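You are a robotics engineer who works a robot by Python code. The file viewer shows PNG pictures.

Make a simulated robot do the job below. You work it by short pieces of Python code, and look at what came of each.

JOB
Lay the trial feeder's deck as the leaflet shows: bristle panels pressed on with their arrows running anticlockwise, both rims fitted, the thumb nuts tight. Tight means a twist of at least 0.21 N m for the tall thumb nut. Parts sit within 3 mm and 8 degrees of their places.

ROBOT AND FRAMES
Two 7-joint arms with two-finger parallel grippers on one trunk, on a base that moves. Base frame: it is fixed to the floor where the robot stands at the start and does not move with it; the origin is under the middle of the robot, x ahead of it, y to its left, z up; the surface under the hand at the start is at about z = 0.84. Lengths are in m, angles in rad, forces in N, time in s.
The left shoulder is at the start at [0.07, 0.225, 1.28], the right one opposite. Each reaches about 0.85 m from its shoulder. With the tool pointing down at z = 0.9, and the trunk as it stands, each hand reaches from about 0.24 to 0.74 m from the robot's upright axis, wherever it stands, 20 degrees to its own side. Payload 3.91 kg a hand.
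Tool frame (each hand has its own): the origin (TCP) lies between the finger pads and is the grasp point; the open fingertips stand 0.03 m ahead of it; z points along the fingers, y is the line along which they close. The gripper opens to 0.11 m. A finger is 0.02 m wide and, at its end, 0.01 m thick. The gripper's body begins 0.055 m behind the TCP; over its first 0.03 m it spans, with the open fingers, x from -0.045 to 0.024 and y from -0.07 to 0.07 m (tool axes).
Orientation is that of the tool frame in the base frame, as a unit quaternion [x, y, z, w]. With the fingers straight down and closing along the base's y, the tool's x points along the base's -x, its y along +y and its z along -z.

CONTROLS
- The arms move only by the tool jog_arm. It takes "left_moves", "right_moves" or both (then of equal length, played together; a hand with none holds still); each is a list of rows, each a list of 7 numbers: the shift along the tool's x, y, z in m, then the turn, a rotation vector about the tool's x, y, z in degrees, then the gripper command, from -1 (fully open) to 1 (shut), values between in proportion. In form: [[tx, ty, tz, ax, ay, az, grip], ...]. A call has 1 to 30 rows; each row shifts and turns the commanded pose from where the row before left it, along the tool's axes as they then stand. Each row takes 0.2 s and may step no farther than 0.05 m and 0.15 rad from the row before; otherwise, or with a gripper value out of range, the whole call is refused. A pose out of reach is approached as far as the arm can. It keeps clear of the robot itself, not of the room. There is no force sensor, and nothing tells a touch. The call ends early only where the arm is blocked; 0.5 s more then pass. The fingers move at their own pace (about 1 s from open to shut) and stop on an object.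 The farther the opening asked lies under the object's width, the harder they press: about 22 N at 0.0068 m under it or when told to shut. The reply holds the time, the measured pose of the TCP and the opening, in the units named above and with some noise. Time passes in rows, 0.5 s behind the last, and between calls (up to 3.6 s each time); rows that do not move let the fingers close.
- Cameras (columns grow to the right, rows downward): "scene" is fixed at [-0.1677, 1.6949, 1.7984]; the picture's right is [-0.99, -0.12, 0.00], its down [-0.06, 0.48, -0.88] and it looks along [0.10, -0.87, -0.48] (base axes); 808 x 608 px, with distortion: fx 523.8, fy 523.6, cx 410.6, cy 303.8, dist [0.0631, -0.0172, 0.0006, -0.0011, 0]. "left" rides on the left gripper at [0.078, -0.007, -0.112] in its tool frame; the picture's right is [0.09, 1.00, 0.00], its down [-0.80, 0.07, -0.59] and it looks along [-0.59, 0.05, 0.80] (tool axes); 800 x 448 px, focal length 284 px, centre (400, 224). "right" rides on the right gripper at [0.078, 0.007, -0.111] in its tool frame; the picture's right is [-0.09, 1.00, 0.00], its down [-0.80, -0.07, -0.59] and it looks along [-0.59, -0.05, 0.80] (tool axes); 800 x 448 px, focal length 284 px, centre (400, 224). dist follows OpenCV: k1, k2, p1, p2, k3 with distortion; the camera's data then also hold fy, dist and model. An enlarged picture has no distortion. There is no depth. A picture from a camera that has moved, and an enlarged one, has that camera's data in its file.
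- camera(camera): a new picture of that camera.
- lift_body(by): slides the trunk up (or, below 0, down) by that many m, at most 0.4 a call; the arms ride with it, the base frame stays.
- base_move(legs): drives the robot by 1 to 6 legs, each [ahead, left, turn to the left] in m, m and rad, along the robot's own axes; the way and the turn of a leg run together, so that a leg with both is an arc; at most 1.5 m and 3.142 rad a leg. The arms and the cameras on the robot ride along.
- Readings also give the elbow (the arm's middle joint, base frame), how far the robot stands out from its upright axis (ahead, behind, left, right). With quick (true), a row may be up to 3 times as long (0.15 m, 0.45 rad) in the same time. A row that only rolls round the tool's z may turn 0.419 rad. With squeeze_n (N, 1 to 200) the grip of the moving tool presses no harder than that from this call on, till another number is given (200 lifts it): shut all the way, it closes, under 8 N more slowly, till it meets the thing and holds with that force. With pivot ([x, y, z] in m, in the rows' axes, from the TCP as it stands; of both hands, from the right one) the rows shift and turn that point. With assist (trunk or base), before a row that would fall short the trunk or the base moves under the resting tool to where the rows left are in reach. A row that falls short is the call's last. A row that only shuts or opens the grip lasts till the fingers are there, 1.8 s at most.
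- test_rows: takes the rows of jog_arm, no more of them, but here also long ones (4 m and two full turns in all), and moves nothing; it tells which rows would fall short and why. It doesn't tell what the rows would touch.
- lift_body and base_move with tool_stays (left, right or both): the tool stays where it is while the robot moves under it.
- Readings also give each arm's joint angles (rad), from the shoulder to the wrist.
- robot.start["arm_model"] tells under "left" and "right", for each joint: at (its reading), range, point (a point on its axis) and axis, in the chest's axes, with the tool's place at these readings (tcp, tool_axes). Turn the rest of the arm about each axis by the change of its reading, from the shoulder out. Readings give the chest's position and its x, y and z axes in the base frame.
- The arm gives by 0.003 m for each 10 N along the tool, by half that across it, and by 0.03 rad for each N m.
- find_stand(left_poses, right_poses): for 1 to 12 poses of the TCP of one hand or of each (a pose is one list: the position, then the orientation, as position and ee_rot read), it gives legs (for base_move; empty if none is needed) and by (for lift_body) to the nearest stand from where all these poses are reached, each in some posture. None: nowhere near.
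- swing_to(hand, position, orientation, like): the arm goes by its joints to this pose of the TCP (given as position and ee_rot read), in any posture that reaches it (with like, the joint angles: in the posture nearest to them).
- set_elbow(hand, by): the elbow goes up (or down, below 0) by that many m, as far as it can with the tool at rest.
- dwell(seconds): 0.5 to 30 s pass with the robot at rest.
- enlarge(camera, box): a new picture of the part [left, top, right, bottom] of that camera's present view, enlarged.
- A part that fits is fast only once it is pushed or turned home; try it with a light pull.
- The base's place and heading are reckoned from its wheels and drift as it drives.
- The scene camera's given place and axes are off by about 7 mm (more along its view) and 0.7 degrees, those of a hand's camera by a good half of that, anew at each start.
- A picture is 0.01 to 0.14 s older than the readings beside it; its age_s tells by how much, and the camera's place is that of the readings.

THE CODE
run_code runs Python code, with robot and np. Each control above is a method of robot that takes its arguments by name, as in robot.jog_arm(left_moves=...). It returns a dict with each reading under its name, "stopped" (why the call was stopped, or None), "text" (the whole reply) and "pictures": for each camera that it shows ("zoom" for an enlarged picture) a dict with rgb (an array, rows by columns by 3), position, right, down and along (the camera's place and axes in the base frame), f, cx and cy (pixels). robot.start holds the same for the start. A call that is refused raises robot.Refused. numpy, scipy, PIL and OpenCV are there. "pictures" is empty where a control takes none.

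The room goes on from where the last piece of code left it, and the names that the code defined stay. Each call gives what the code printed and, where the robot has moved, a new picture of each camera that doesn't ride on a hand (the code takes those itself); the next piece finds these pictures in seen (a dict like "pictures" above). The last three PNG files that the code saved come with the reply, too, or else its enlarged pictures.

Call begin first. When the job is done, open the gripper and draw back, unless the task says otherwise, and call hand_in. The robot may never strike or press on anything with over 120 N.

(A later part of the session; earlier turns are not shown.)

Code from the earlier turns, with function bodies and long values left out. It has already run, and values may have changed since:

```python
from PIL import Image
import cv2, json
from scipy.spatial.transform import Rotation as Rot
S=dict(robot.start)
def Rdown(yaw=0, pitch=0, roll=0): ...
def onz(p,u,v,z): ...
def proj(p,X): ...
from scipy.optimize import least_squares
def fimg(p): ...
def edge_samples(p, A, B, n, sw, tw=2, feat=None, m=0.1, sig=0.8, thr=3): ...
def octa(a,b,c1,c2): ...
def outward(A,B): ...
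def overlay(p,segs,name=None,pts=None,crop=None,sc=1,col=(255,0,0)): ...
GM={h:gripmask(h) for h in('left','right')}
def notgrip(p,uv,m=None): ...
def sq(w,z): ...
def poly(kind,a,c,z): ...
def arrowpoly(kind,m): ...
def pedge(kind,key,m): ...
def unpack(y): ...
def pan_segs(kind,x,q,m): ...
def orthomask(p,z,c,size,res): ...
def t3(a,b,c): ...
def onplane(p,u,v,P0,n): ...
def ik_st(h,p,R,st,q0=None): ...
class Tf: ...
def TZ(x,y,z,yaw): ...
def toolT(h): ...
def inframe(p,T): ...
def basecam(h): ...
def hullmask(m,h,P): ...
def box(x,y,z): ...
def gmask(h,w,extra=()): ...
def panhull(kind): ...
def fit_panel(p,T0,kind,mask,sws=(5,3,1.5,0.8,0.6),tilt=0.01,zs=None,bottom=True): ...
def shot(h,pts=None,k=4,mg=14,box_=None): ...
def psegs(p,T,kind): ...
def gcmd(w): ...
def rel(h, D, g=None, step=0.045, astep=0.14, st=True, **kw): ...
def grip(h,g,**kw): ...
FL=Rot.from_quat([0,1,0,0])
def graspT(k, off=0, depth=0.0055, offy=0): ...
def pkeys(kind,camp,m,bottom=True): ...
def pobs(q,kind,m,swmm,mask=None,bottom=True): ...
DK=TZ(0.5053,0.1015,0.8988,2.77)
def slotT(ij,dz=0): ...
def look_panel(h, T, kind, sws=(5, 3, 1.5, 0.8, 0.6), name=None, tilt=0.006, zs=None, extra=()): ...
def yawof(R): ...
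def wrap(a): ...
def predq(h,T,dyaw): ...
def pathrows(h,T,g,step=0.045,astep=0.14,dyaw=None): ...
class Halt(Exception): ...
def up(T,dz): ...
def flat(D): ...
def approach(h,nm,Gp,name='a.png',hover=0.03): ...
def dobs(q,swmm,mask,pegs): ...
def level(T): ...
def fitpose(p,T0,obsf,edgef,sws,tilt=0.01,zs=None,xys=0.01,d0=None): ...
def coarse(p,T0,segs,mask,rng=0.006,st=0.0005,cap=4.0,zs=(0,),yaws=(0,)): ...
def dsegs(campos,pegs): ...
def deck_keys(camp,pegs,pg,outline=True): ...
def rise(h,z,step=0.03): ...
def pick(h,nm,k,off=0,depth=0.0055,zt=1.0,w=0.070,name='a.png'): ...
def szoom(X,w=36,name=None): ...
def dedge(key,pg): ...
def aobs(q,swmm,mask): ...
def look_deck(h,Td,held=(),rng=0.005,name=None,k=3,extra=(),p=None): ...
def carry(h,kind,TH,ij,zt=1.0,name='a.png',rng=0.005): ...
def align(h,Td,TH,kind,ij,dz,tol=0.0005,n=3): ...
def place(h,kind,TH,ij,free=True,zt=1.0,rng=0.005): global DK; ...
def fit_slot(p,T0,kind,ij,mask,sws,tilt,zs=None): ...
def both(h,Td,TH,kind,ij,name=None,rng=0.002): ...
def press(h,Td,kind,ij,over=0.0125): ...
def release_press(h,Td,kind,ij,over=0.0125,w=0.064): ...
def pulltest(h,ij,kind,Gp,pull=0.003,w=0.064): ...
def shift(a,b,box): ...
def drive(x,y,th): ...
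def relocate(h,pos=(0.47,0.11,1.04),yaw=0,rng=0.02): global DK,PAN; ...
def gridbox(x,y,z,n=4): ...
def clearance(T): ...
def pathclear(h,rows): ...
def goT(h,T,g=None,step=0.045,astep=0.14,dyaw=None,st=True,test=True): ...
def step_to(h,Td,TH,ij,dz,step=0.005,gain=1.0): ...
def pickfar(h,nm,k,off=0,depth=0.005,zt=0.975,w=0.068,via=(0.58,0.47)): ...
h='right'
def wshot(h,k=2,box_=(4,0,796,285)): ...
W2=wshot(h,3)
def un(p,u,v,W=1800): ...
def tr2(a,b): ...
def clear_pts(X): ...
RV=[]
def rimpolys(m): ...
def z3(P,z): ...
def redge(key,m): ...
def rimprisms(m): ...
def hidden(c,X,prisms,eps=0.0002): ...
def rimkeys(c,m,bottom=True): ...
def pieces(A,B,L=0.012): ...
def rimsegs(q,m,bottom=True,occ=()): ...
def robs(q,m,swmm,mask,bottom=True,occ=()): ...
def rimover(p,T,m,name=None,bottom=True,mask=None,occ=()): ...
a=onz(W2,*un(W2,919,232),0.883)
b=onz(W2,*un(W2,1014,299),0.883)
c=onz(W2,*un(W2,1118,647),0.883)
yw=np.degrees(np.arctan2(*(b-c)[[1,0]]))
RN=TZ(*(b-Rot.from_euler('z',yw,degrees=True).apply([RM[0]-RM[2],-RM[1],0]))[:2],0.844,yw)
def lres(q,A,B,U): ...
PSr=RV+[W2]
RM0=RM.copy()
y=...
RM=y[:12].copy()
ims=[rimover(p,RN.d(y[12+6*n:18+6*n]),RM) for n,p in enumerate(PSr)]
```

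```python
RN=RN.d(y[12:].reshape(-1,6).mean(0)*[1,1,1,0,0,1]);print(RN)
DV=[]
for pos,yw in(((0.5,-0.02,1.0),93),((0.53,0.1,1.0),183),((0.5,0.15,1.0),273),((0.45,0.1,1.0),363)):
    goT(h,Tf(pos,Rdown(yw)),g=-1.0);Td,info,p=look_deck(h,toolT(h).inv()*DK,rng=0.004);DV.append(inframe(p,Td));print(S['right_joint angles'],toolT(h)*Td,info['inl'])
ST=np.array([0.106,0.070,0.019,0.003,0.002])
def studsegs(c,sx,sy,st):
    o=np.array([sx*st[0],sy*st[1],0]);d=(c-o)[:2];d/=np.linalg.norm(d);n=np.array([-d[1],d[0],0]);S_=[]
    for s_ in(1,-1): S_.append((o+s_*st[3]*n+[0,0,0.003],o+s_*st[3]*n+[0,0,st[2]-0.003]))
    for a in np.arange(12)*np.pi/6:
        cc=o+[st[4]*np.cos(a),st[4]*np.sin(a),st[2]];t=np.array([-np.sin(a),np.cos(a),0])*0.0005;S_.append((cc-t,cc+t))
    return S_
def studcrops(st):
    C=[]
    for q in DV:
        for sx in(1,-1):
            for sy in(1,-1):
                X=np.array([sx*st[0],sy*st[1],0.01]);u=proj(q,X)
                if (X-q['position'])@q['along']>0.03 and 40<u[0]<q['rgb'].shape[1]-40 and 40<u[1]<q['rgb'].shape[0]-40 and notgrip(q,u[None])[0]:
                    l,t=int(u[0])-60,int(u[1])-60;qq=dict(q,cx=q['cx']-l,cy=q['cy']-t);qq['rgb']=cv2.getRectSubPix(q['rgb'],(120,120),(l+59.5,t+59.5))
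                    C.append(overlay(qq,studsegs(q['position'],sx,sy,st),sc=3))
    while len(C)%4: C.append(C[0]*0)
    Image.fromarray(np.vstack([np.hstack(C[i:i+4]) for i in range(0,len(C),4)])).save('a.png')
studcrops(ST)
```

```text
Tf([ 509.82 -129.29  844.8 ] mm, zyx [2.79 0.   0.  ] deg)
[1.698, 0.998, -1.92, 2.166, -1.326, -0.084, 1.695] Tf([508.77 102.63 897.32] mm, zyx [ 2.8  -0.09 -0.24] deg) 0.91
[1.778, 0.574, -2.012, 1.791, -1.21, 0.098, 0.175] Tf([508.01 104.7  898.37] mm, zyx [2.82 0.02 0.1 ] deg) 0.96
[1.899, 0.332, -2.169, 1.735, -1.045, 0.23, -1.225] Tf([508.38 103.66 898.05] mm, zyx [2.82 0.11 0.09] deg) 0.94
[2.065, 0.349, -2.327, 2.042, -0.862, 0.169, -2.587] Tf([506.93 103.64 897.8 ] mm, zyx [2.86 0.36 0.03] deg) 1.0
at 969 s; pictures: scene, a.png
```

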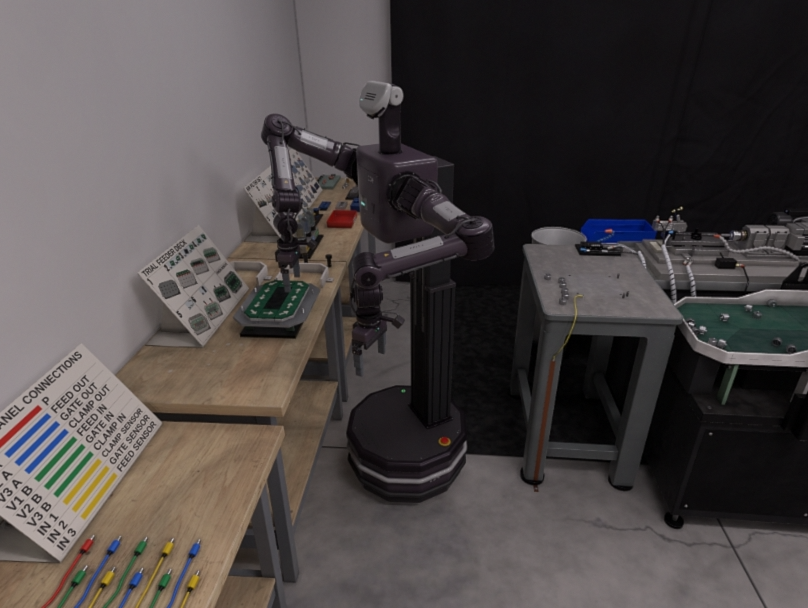

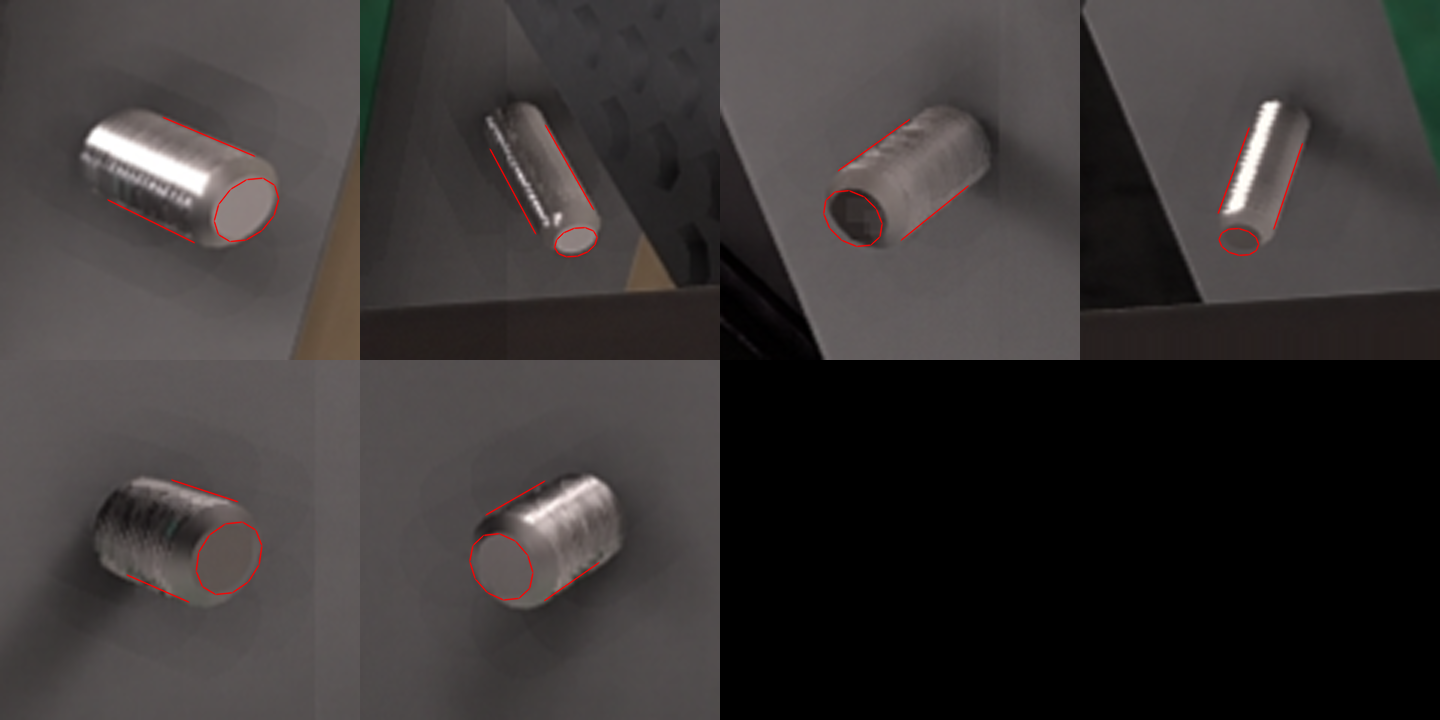

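```python
RM=RM*106/105.04;RM[[1,5,6]]+=0.070-RM[6];print(RM*1000)
RN=TZ(0.5098,-0.1293+0.0021,0.8435,2.79)
def fit_rim(p,T0,mask,sws=(3,2,1,0.6),tilt=0.01,zs=None,bottom=True,occ=()):
    return fitpose(p,T0,lambda q,sw:robs(q,RM,sw,mask,bottom,occ),lambda k:redge(k,RM),sws,tilt,zs)
def rimG(k,depth=0.018): return TZ(0,-(RM[1]+RM[3]/2),RM[4]-depth+0.0298,k)*Tf([0,0,0],FL)
def look_rim(h,T,name=None,sws=(3,2,1,0.6),tilt=0.01,p=None,**kw):
    if p is None: p=shot(h,k=3,box_=[6,0,790,285])
    m=gmask(h,S[h+'_gripper_width']);T1,info=fit_rim(p,T,m,sws,tilt,**kw)
    if name and T1 is not None: rimover(p,T1,RM,name,mask=m,bottom=kw.get('bottom',True))
    return T1,info,p
Gr=rimG(180);Tg=RN*Gr
goT(h,Tf([0.52,-0.1,1.0],Rdown(183)),g=gcmd(0.024));goT(h,Tf([*Tg.p[:2],1.0],Tg.R));goT(h,up(Tg,0.035),step=0.02);print(S['right_joint angles'])
Tr,info,p=look_rim(h,toolT(h).inv()*RN,'a.png',sws=(4,3,2,1,0.6));print(toolT(h)*Tr,info,Tr*Gr)
```

```text
[ 84.9211 141.0879  30.0976   7.7705  39.0331   1.1759  70.      14.8155 119.4955   4.9406 105.9981   4.1313]
[1.524, 1.869, -2.047, 2.133, -1.107, -0.262, -0.815]
Tf([ 508.31 -126.56  844.12] mm, zyx [2.87 1.28 1.52] deg) {'n': 74, 'inl': 0.88, 'med': 0.15, 'sd': array([0.06, 0.07, 0.12, 1.79, 1.11, 0.59])} Tf([-1.43  0.97 39.03] mm, zyx [-0.35 -1.5   1.65] deg)
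at 980 s; pictures: scene, a.png
```

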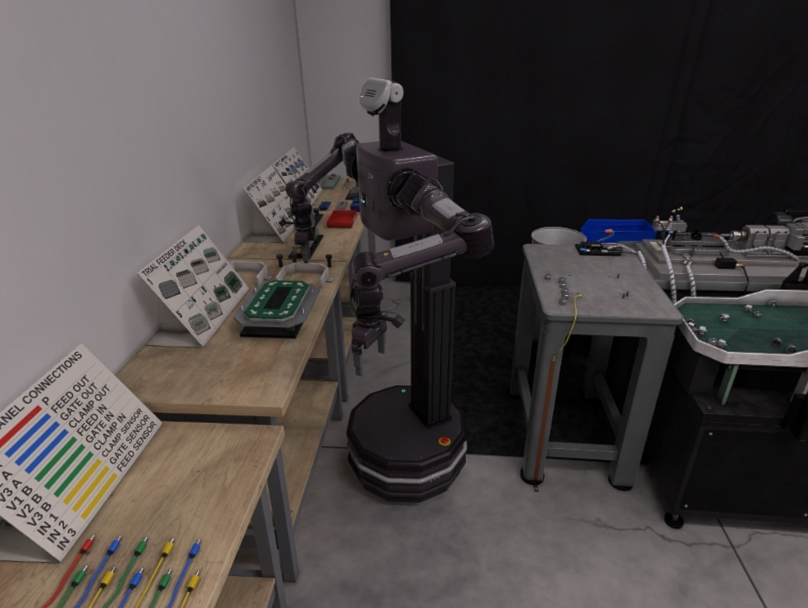

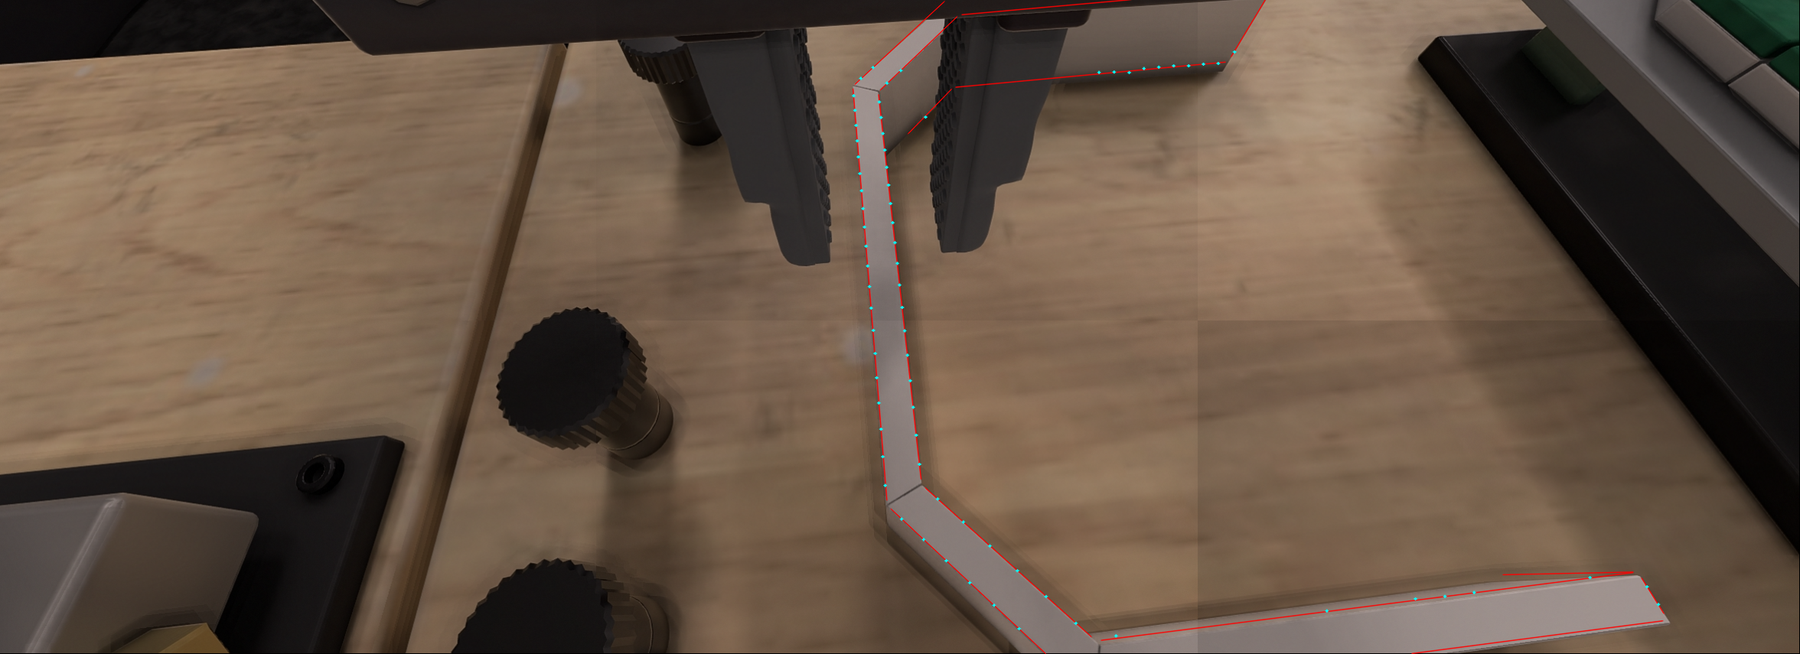

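```python
Tr,info,p=look_rim(h,toolT(h).inv()*RN,sws=(4,3,2,1,0.6),tilt=0.002,p=p,bottom=False);print(toolT(h)*Tr,info,Tr*Gr)
D=flat(Tr*up(Gr,0.016));rel(h,D,step=0.01);Tr=D.inv()*Tr
Tr,info,p=look_rim(h,Tr,tilt=0.002,bottom=False);print(Tr*Gr,info)
D=flat(Tr*Gr);rel(h,D,step=0.006);Tr=D.inv()*Tr
Tr,info,p=look_rim(h,Tr,tilt=0.002,bottom=False);print(Tr*Gr,info)
if np.linalg.norm((Tr*Gr).p)>0.003: raise Halt('off')
print(grip(h,1.0))
Tr,info,p0=look_rim(h,Tr,tilt=0.002,bottom=False);print('gripped',Tr*Gr,info)
rel(h,TZ(0,0,-0.02,0),step=0.004)
Tr2,info,p=look_rim(h,Tr,'a.png',tilt=0.02,bottom=False);print('lifted',Tr2*Gr,info,S['right_gripper_width'])
z=szoom(RN.ap([0,-0.07,0.03]),80,'b.png')
```

```text
Tf([ 509.75 -127.57  842.18] mm, zyx [ 2.8  -0.01 -0.05] deg) {'n': 84, 'inl': 0.89, 'med': 0.23, 'sd': array([0.04, 0.05, 0.12, 1.22, 1.13, 0.37])} Tf([-1.26  0.7  36.97] mm, zyx [-0.28 -0.21  0.08] deg)
Tf([-0.18  0.35 16.71] mm, zyx [ 0.23 -0.12 -0.16] deg) {'n': 70, 'inl': 0.86, 'med': 0.23, 'sd': array([0.04, 0.09, 0.14, 1.77, 1.27, 0.4 ])}
Tf([ 0.44 -0.63  0.08] mm, zyx [ 0.22 -0.05 -0.13] deg) {'n': 57, 'inl': 0.86, 'med': 0.27, 'sd': array([0.04, 0.08, 0.23, 1.89, 1.35, 0.45])}
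0.0075
gripped Tf([-0.37  0.06  0.43] mm, zyx [-0.21 -0.04 -0.12] deg) {'n': 43, 'inl': 0.79, 'med': 0.17, 'sd': array([0.04, 0.09, 0.24, 1.89, 1.34, 0.43])}
lifted Tf([-0.37  0.11  1.04] mm, zyx [-0.21  0.14  0.33] deg) {'n': 44, 'inl': 0.84, 'med': 0.18, 'sd': array([0.06, 0.26, 0.63, 6.69, 2.69, 0.5 ])} 0.0075
at 986 s; pictures: scene, a.png, b.png
```

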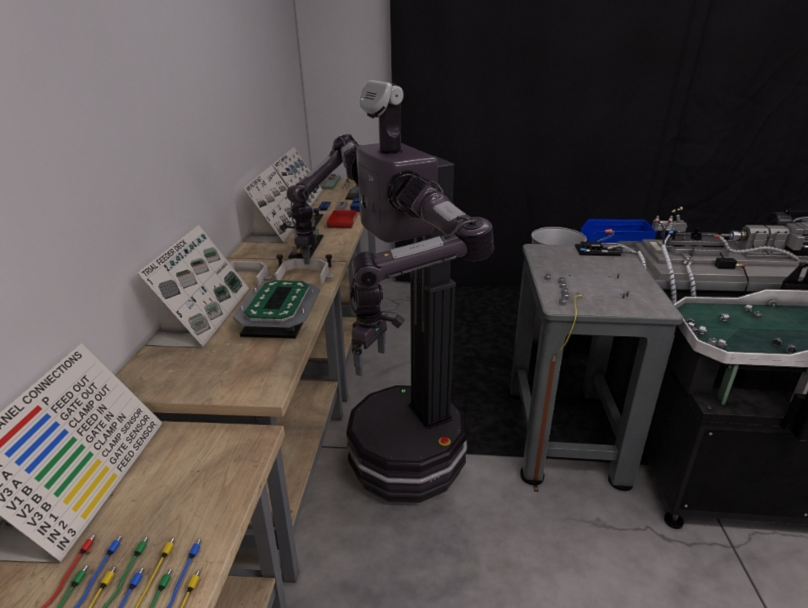

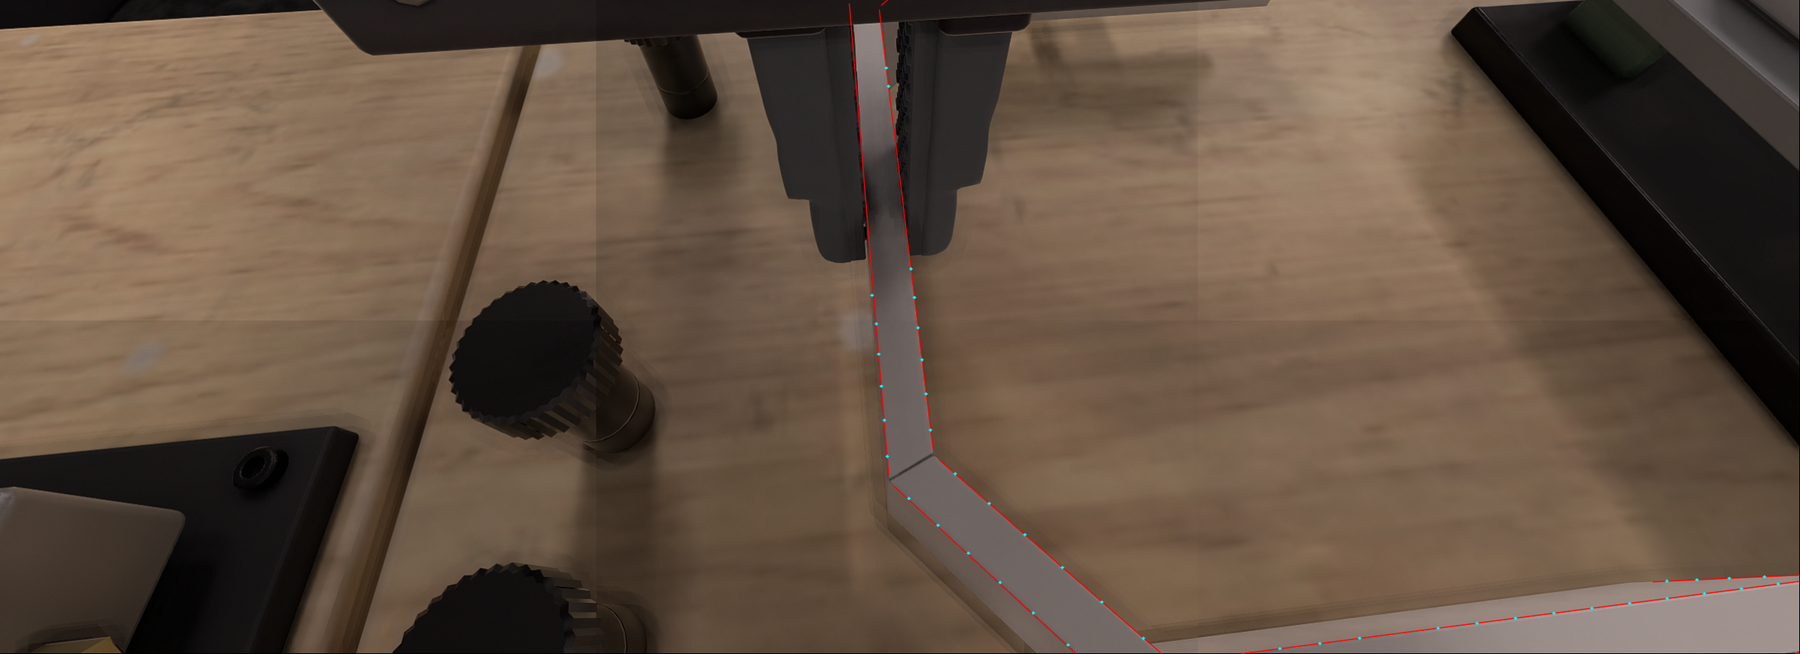

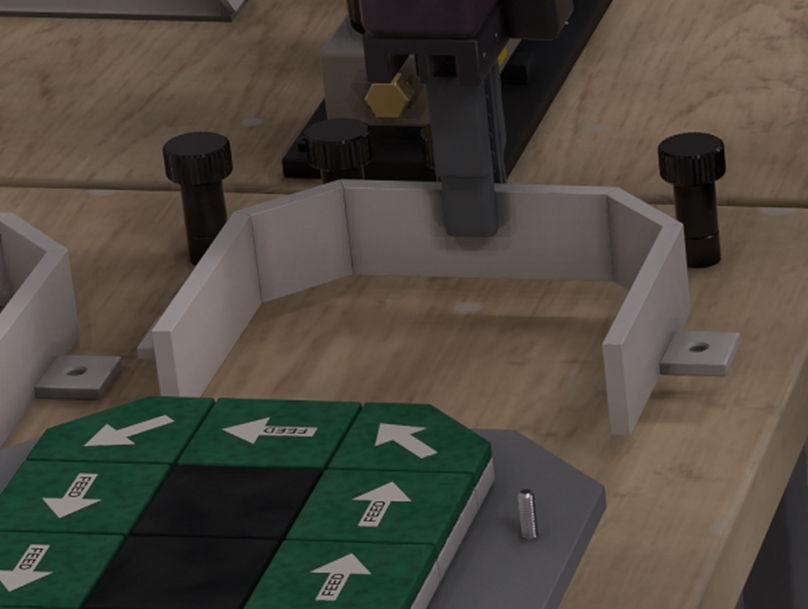

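```python
THr=Tr
def rimslot(side,dz=0): return TZ(0,0,dz,0 if side=='R' else 180)
Tt=level(DK*rimslot('R',0.036)*THr.inv())
rise(h,Tt.p[2],step=0.015);goT(h,Tt,step=0.025);print(S['right_joint angles'])
goT('left',Tf([0.25,0.42,1.03],Rdown(-50)))
goT('left',Tf([0.45,0.26,1.06],Rdown(-80,12)));print(S['left_joint angles'])
def observe(side,dz,rng=0.005,Tdl=None,Trd=None,name='a.png',extra=()):
    hh='left';T0=rimslot(side,dz) if Trd is None else Trd
    hull=[T0.ap(np.array([z3(P,z) for P in Q for z in(z0,z1)])) for Q,z0,z1 in rimprisms(RM)]+list(extra)
    Td,info,p=look_deck(hh,toolT(hh).inv()*DK if Tdl is None else Tdl,rng=rng,extra=hull)
    occ=[(T0.inv().ap(np.c_[octa(0.0835,0.1395,0.03,0.03),np.zeros(8)])[:,:2],-T0.p[2],0.018-T0.p[2])]
    Tr,i2,p=look_rim(hh,Td*T0,name,sws=(4,3,2,1,0.6) if Trd is None else (2,1,0.6),tilt=0.03,p=p,occ=occ,bottom=False)
    E=Td.inv()*Tr;Es=rimslot(side).inv()*E
    print(' rim in slot',Es,'holes',np.round((Es.ap([[0.106,-0.07,0],[-0.106,-0.07,0]])-[[0.106,-0.07,0],[-0.106,-0.07,0]])*1000,2).tolist(),'| fits',info['n'],info['inl'],i2['n'],i2['inl'],i2['sd'])
    return Td,E
Tdl,E=observe('R',0.036)
```

```text
[1.569, 1.094, -1.822, 2.138, -1.356, -0.14, 0.012]
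[1.885, 0.386, -1.983, 1.614, -1.107, 0.414, 0.845]
 rim in slot Tf([ 1.99 14.4  41.11] mm, zyx [-8.37  0.66 -0.49] deg) holes [[-9.33, -0.29, 40.48], [-7.06, 30.58, 42.94]] | fits 251 1.0 20 0.65 [ 0.32  0.55  2.09 17.04 10.48  4.83]
at 996 s; pictures: scene, a.png
```

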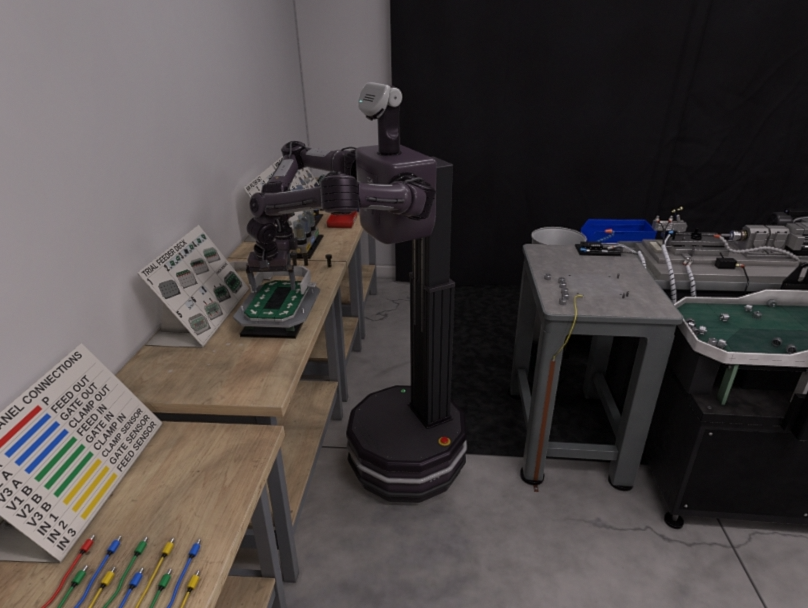

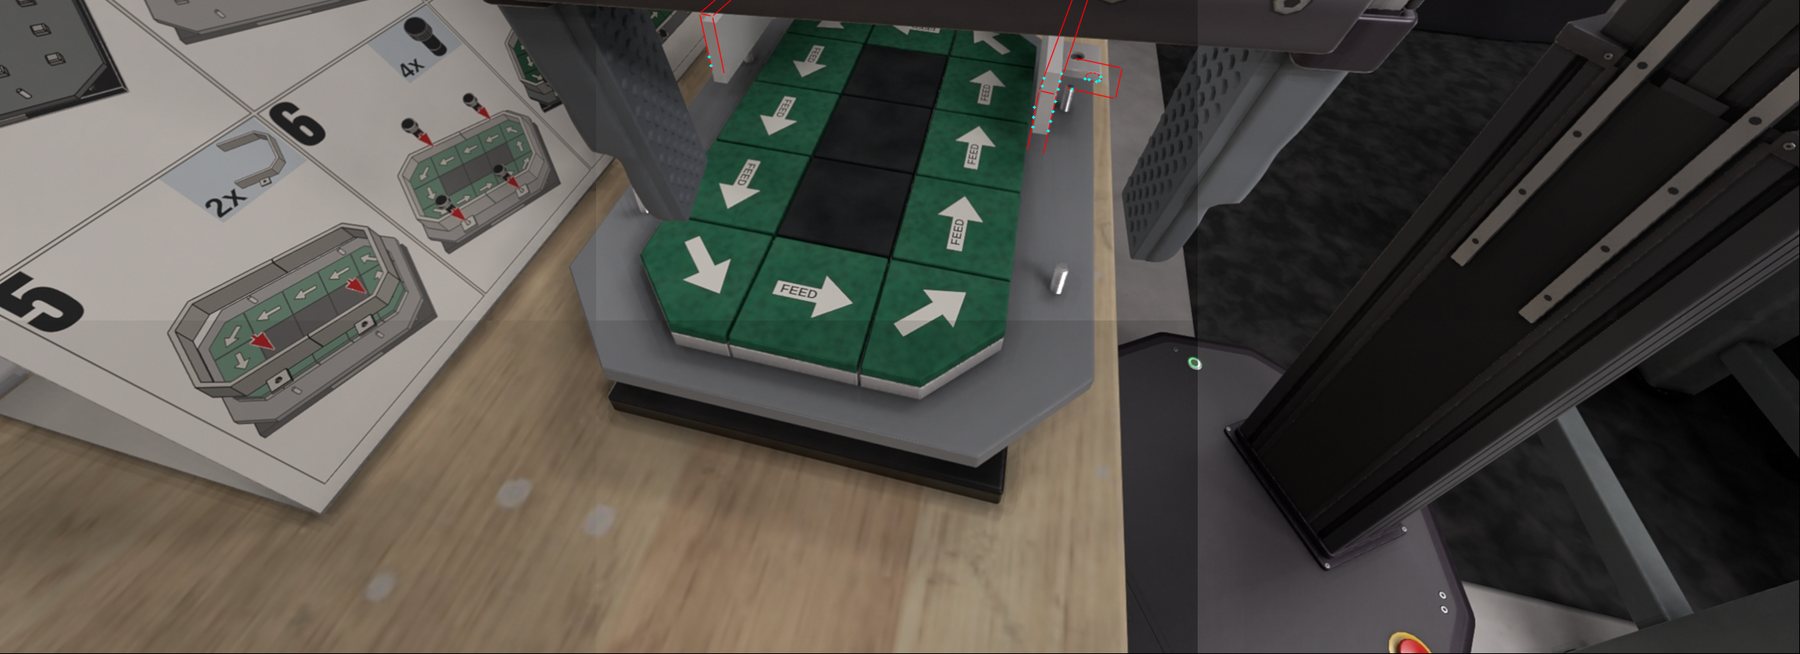

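```python
goT('left',Tf([0.48,0.18,1.11],Rdown(-85,22)));print(S['left_joint angles'],S['left_elbow'],S['right_elbow'])
Tdl,E=observe('R',0.036)
```

```text
[1.887, 0.29, -1.852, 1.555, -1.084, 0.576, 0.864] [0.1961, 0.389, 1.4028] [0.5257, -0.3203, 1.3177]
 rim in slot Tf([ 0.73  1.3  36.12] mm, zyx [-0.07  0.03 -0.34] deg) holes [[0.65, 1.17, 36.47], [0.65, 1.42, 36.6]] | fits 283 0.99 175 0.93 [0.04 0.09 0.11 0.99 0.79 0.77]
at 998 s; pictures: scene, a.png
```

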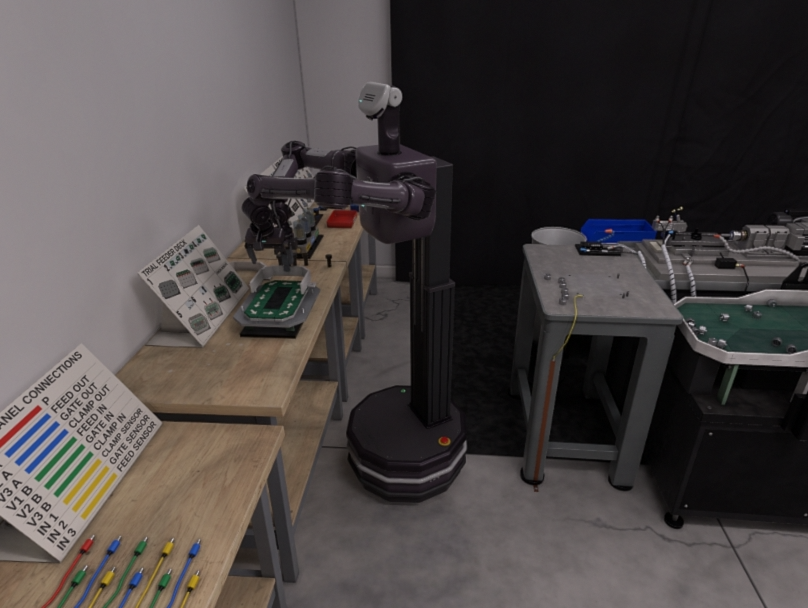

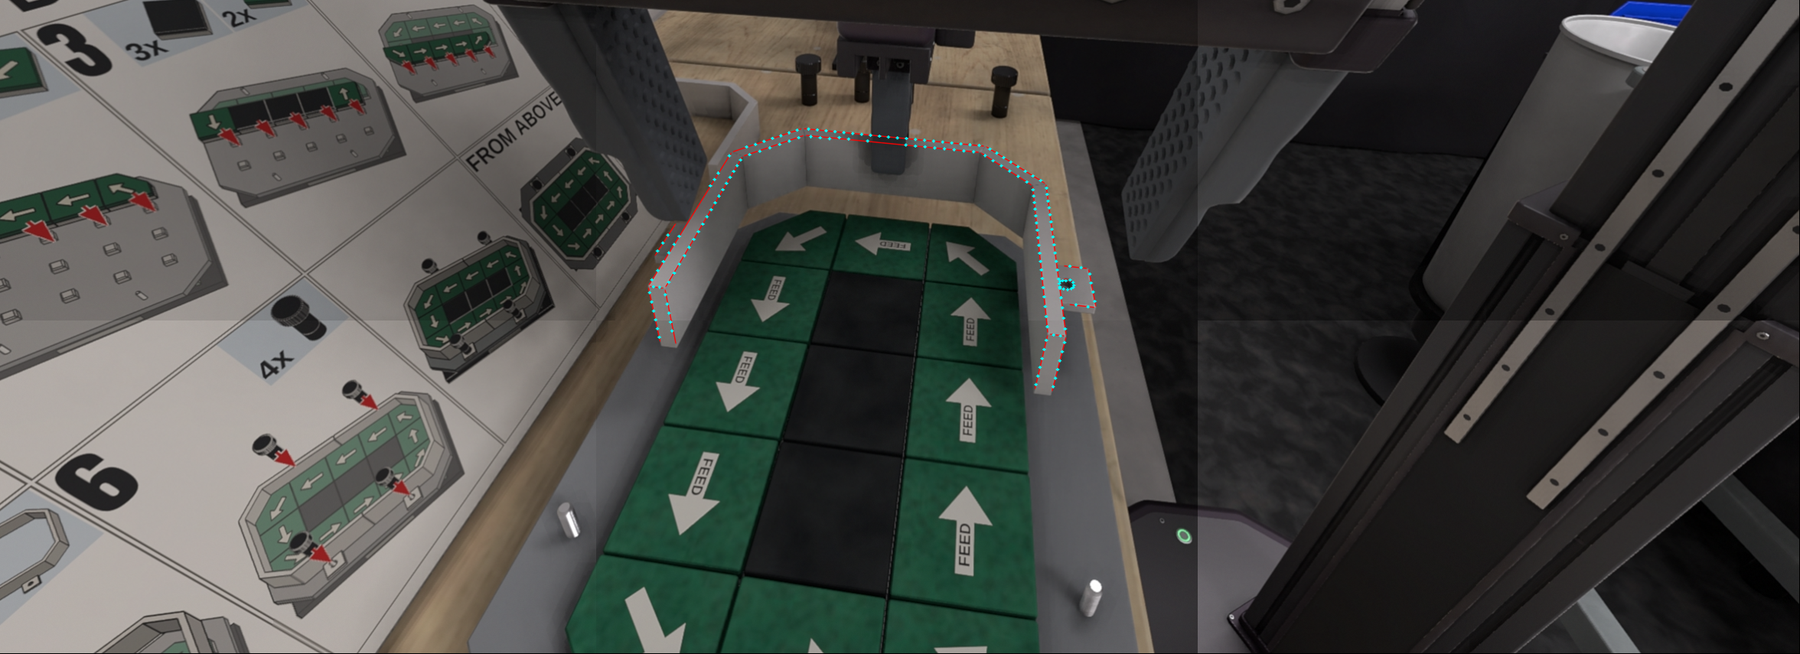

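```python
def rimhull(T): return [T.ap(np.array([z3(P,z) for P in Q for z in(z0,z1)])) for Q,z0,z1 in rimprisms(RM)]
def rcheck(side,extra=()):
    Td,info,p=look_deck('right',toolT('right').inv()*DK,held=rimhull(THr),rng=0.004,extra=extra)
    Es=rimslot(side).inv()*Td.inv()*THr;print(' right camera: rim in slot',Es,info['n'],info['inl']);return Td,Es
def rim_step(side,E,dz,step=0.004,gain=1.0,dy=0):
    # E: rim pose in the deck frame; move the tool so that the rim goes to its slot + dz (position taken at the holes' midpoint)
    Es=rimslot(side).inv()*E;mid=np.array([0,-0.07,0]);e=Es.ap(mid)-mid-[0,dy,dz];rz=Es.R.as_rotvec()[2]
    if np.hypot(*e[:2])<0.001: e[:2]*=0.6
    if abs(rz)<0.004: rz*=0.5
    C=TZ(*mid,0)*Tf(-e,Rot.from_rotvec([0,0,-rz]))*TZ(*-mid,0)
    D=THr*C*THr.inv();rel('right',D,step=step);return E*C
rcheck('R')
E=rim_step('R',E,0.022);Tdl,E=observe('R',0.022,Tdl=Tdl,Trd=E,rng=0.003);rcheck('R')
```

```text
right camera: rim in slot Tf([ 1.28 -1.27 35.64] mm, zyx [-0.02 -0.06 -0.09] deg) 237 0.98
 rim in slot Tf([-0.69  1.33 23.17] mm, zyx [-0.06 -0.01 -0.36] deg) holes [[-0.76, 1.22, 23.64], [-0.76, 1.44, 23.59]] | fits 276 0.99 183 0.91 [0.04 0.08 0.1  0.89 0.76 0.69]
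 right camera: rim in slot Tf([-0.19 -1.21 22.61] mm, zyx [ 0.01 -0.08 -0.1 ] deg) 226 0.96
at 1000 s; pictures: scene, a.png
```

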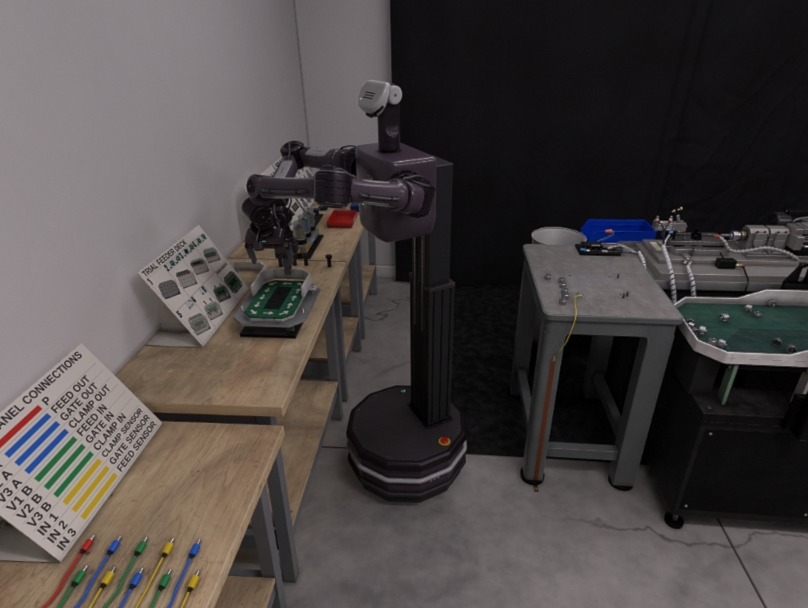

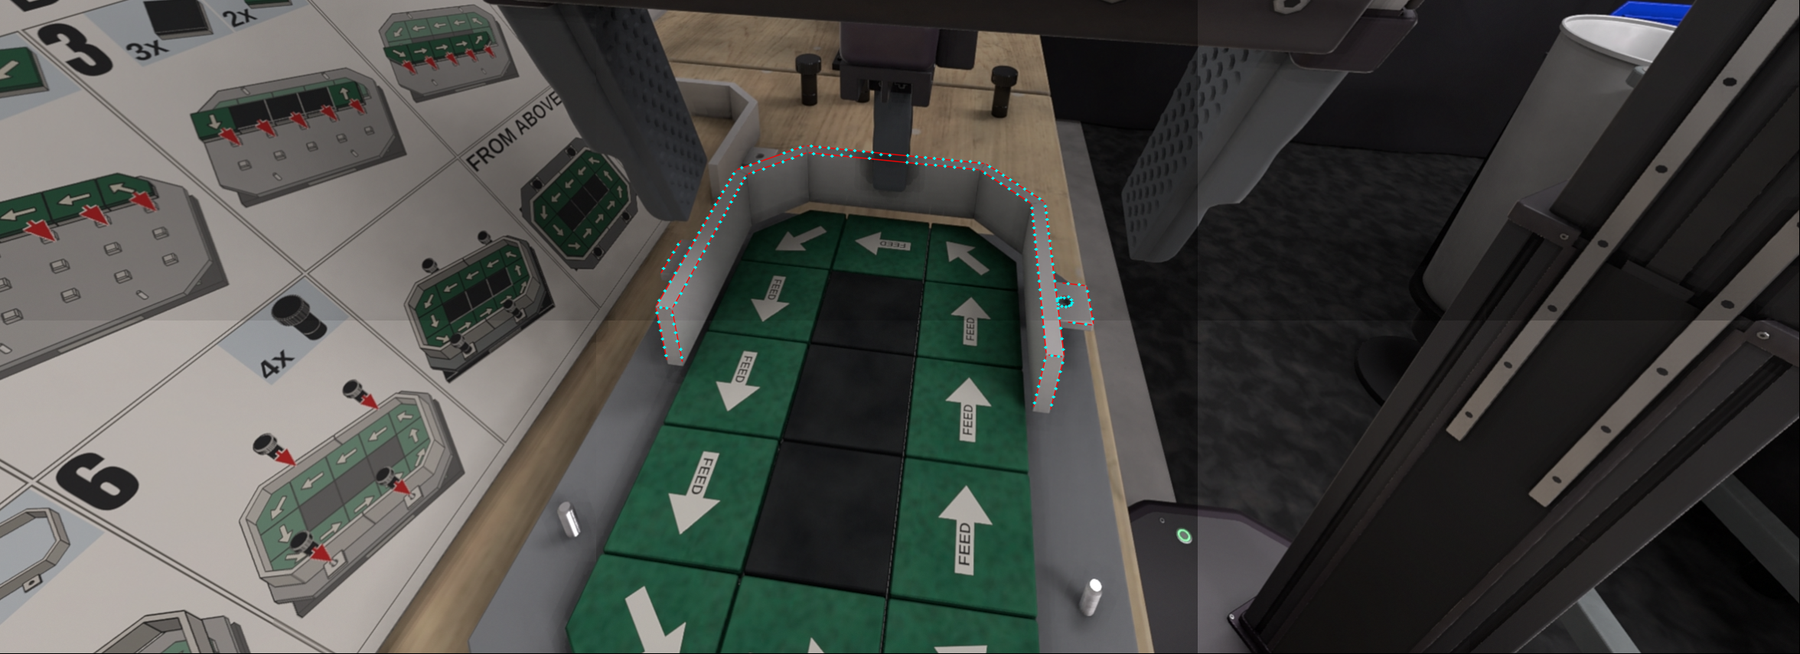

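```python
Td,Es=rcheck('R')
def rstep(side,Es,dz,tgt=(0.0002,-0.0003),step=0.003):
    E_=rimslot(side)*TZ(-tgt[0],-tgt[1],0,0)*Es
    rim_step(side,E_,dz,step)
for dz in(0.0205,0.015,0.009):
    rstep('R',Es,dz);Td,Es=rcheck('R')
    Tdl,E=observe('R',dz,Tdl=Tdl,Trd=rimslot('R')*TZ(-0.0005,0.002,0.0005,0)*Es,rng=0.003)
    if Es.p[2]>dz+0.0025 or abs(E.R.as_rotvec()[0])>0.02: raise Halt('resting on something')
z=szoom(DK.ap([0,-0.07,0.02]),80,'b.png')
```

```text
right camera: rim in slot Tf([-0.19 -1.21 22.61] mm, zyx [ 0.01 -0.08 -0.1 ] deg) 226 0.96
 right camera: rim in slot Tf([-0.54 -0.37 20.16] mm, zyx [ 0.01 -0.06 -0.1 ] deg) 223 0.96
 rim in slot Tf([-1.03  2.16 20.74] mm, zyx [-0.07  0.01 -0.36] deg) holes [[-1.11, 2.03, 21.15], [-1.11, 2.29, 21.21]] | fits 276 0.99 182 0.92 [0.04 0.09 0.11 0.96 0.79 0.72]
 right camera: rim in slot Tf([ 0.51 -0.19 14.97] mm, zyx [ 0.   -0.08 -0.09] deg) 209 0.96
 rim in slot Tf([ 0.    2.3  15.53] mm, zyx [-0.08 -0.01 -0.37] deg) holes [[-0.09, 2.16, 16.0], [-0.09, 2.44, 15.98]] | fits 277 0.99 182 0.93 [0.04 0.09 0.1  0.86 0.79 0.72]
 right camera: rim in slot Tf([-0.38 -0.52  8.5 ] mm, zyx [-0.02 -0.13 -0.11] deg) 175 0.95
 rim in slot Tf([-0.88  1.99  9.16] mm, zyx [-0.09 -0.01 -0.35] deg) holes [[-0.99, 1.83, 9.61], [-0.99, 2.15, 9.56]] | fits 279 0.99 182 0.95 [0.04 0.09 0.12 1.04 0.81 0.75]
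at 1004 s; pictures: scene, a.png, b.png
```

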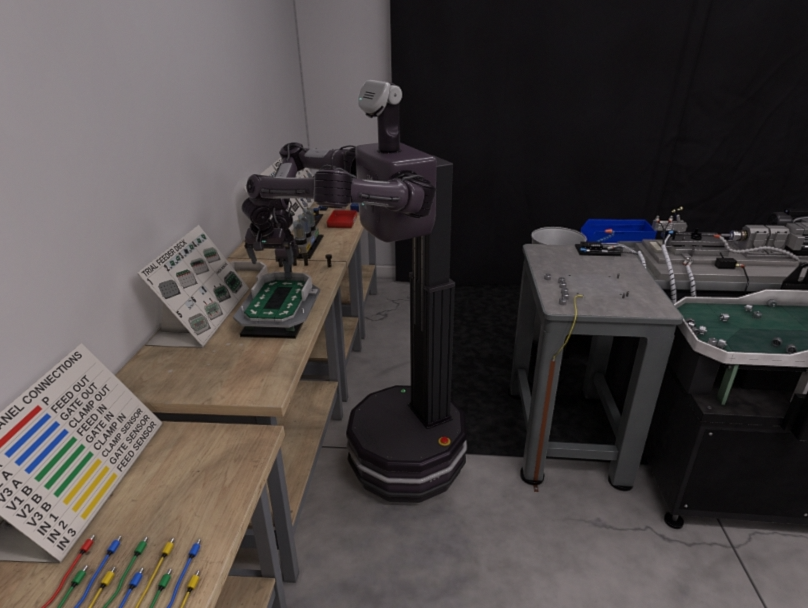

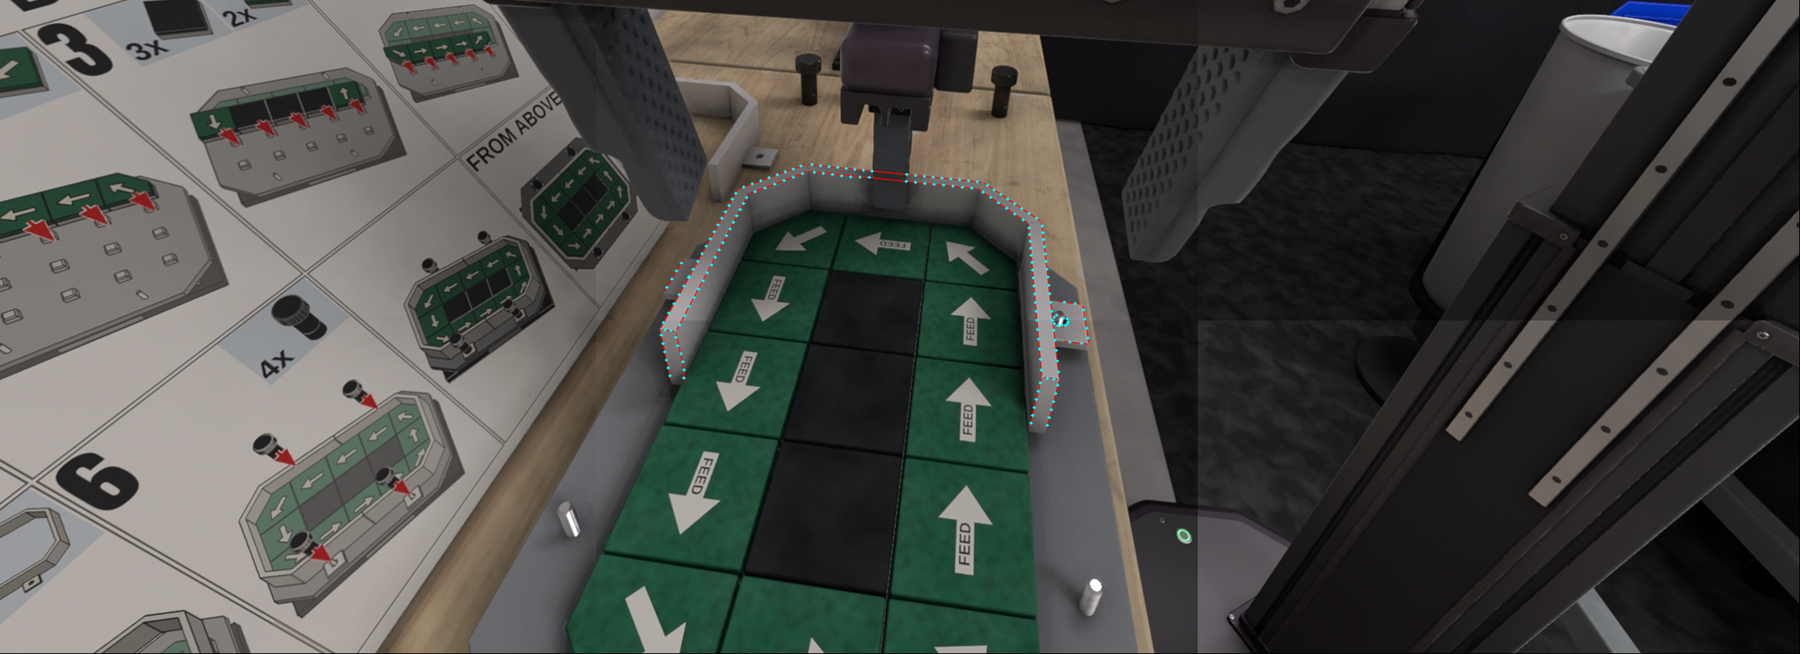

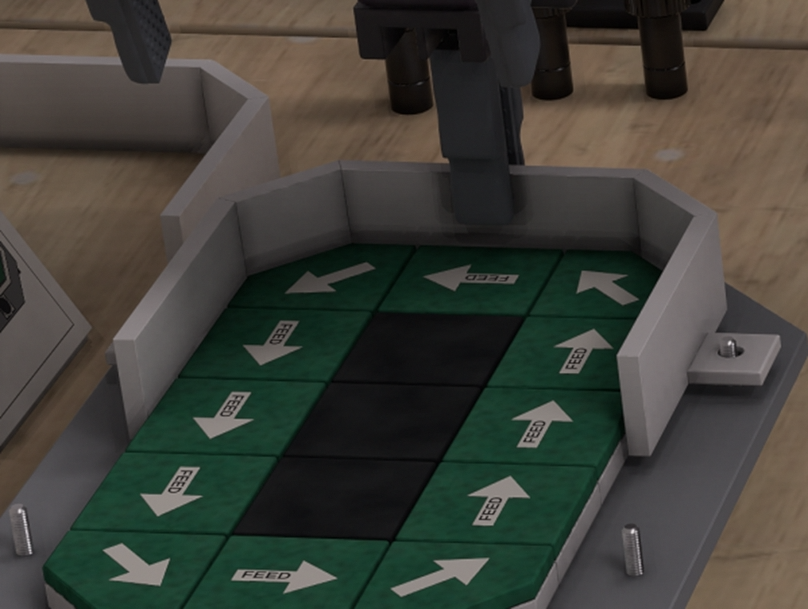

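```python
rstep('R',Es,0.002);Td,Es=rcheck('R')
rel(h,TZ(0,0,Es.p[2]+0.002,0),step=0.002);Td,Es=rcheck('R')
Tdl,E=observe('R',0,Tdl=Tdl,Trd=rimslot('R')*TZ(-0.0005,0.002,0.0005,0)*Es,rng=0.003)
rel(h,TZ(0,0,-0.0015,0));grip(h,gcmd(0.022));rel(h,TZ(0,0,-0.05,0),step=0.01)
Tdl,E=observe('R',0,Tdl=Tdl,Trd=E,rng=0.003)
z=szoom(DK.ap([0,-0.07,0.02]),80,'b.png')
```

```text
right camera: rim in slot Tf([-0.39 -0.55  2.62] mm, zyx [ 0.   -0.13 -0.08] deg) 149 0.97
 right camera: rim in slot Tf([ 0.04 -0.55  1.61] mm, zyx [-0.   -0.16  0.02] deg) 136 0.99
 rim in slot Tf([-0.46  1.99  2.73] mm, zyx [-0.11 -0.03 -0.16] deg) holes [[-0.59, 1.79, 2.98], [-0.59, 2.19, 2.86]] | fits 259 1.0 180 0.97 [0.04 0.09 0.11 0.93 0.76 0.7 ]
 rim in slot Tf([-0.15  2.64  2.74] mm, zyx [-0.07 -0.02 -0.14] deg) holes [[-0.24, 2.51, 2.93], [-0.24, 2.76, 2.87]] | fits 263 0.99 185 0.98 [0.04 0.09 0.11 0.95 0.78 0.69]
at 1011 s; pictures: scene, a.png, b.png
```

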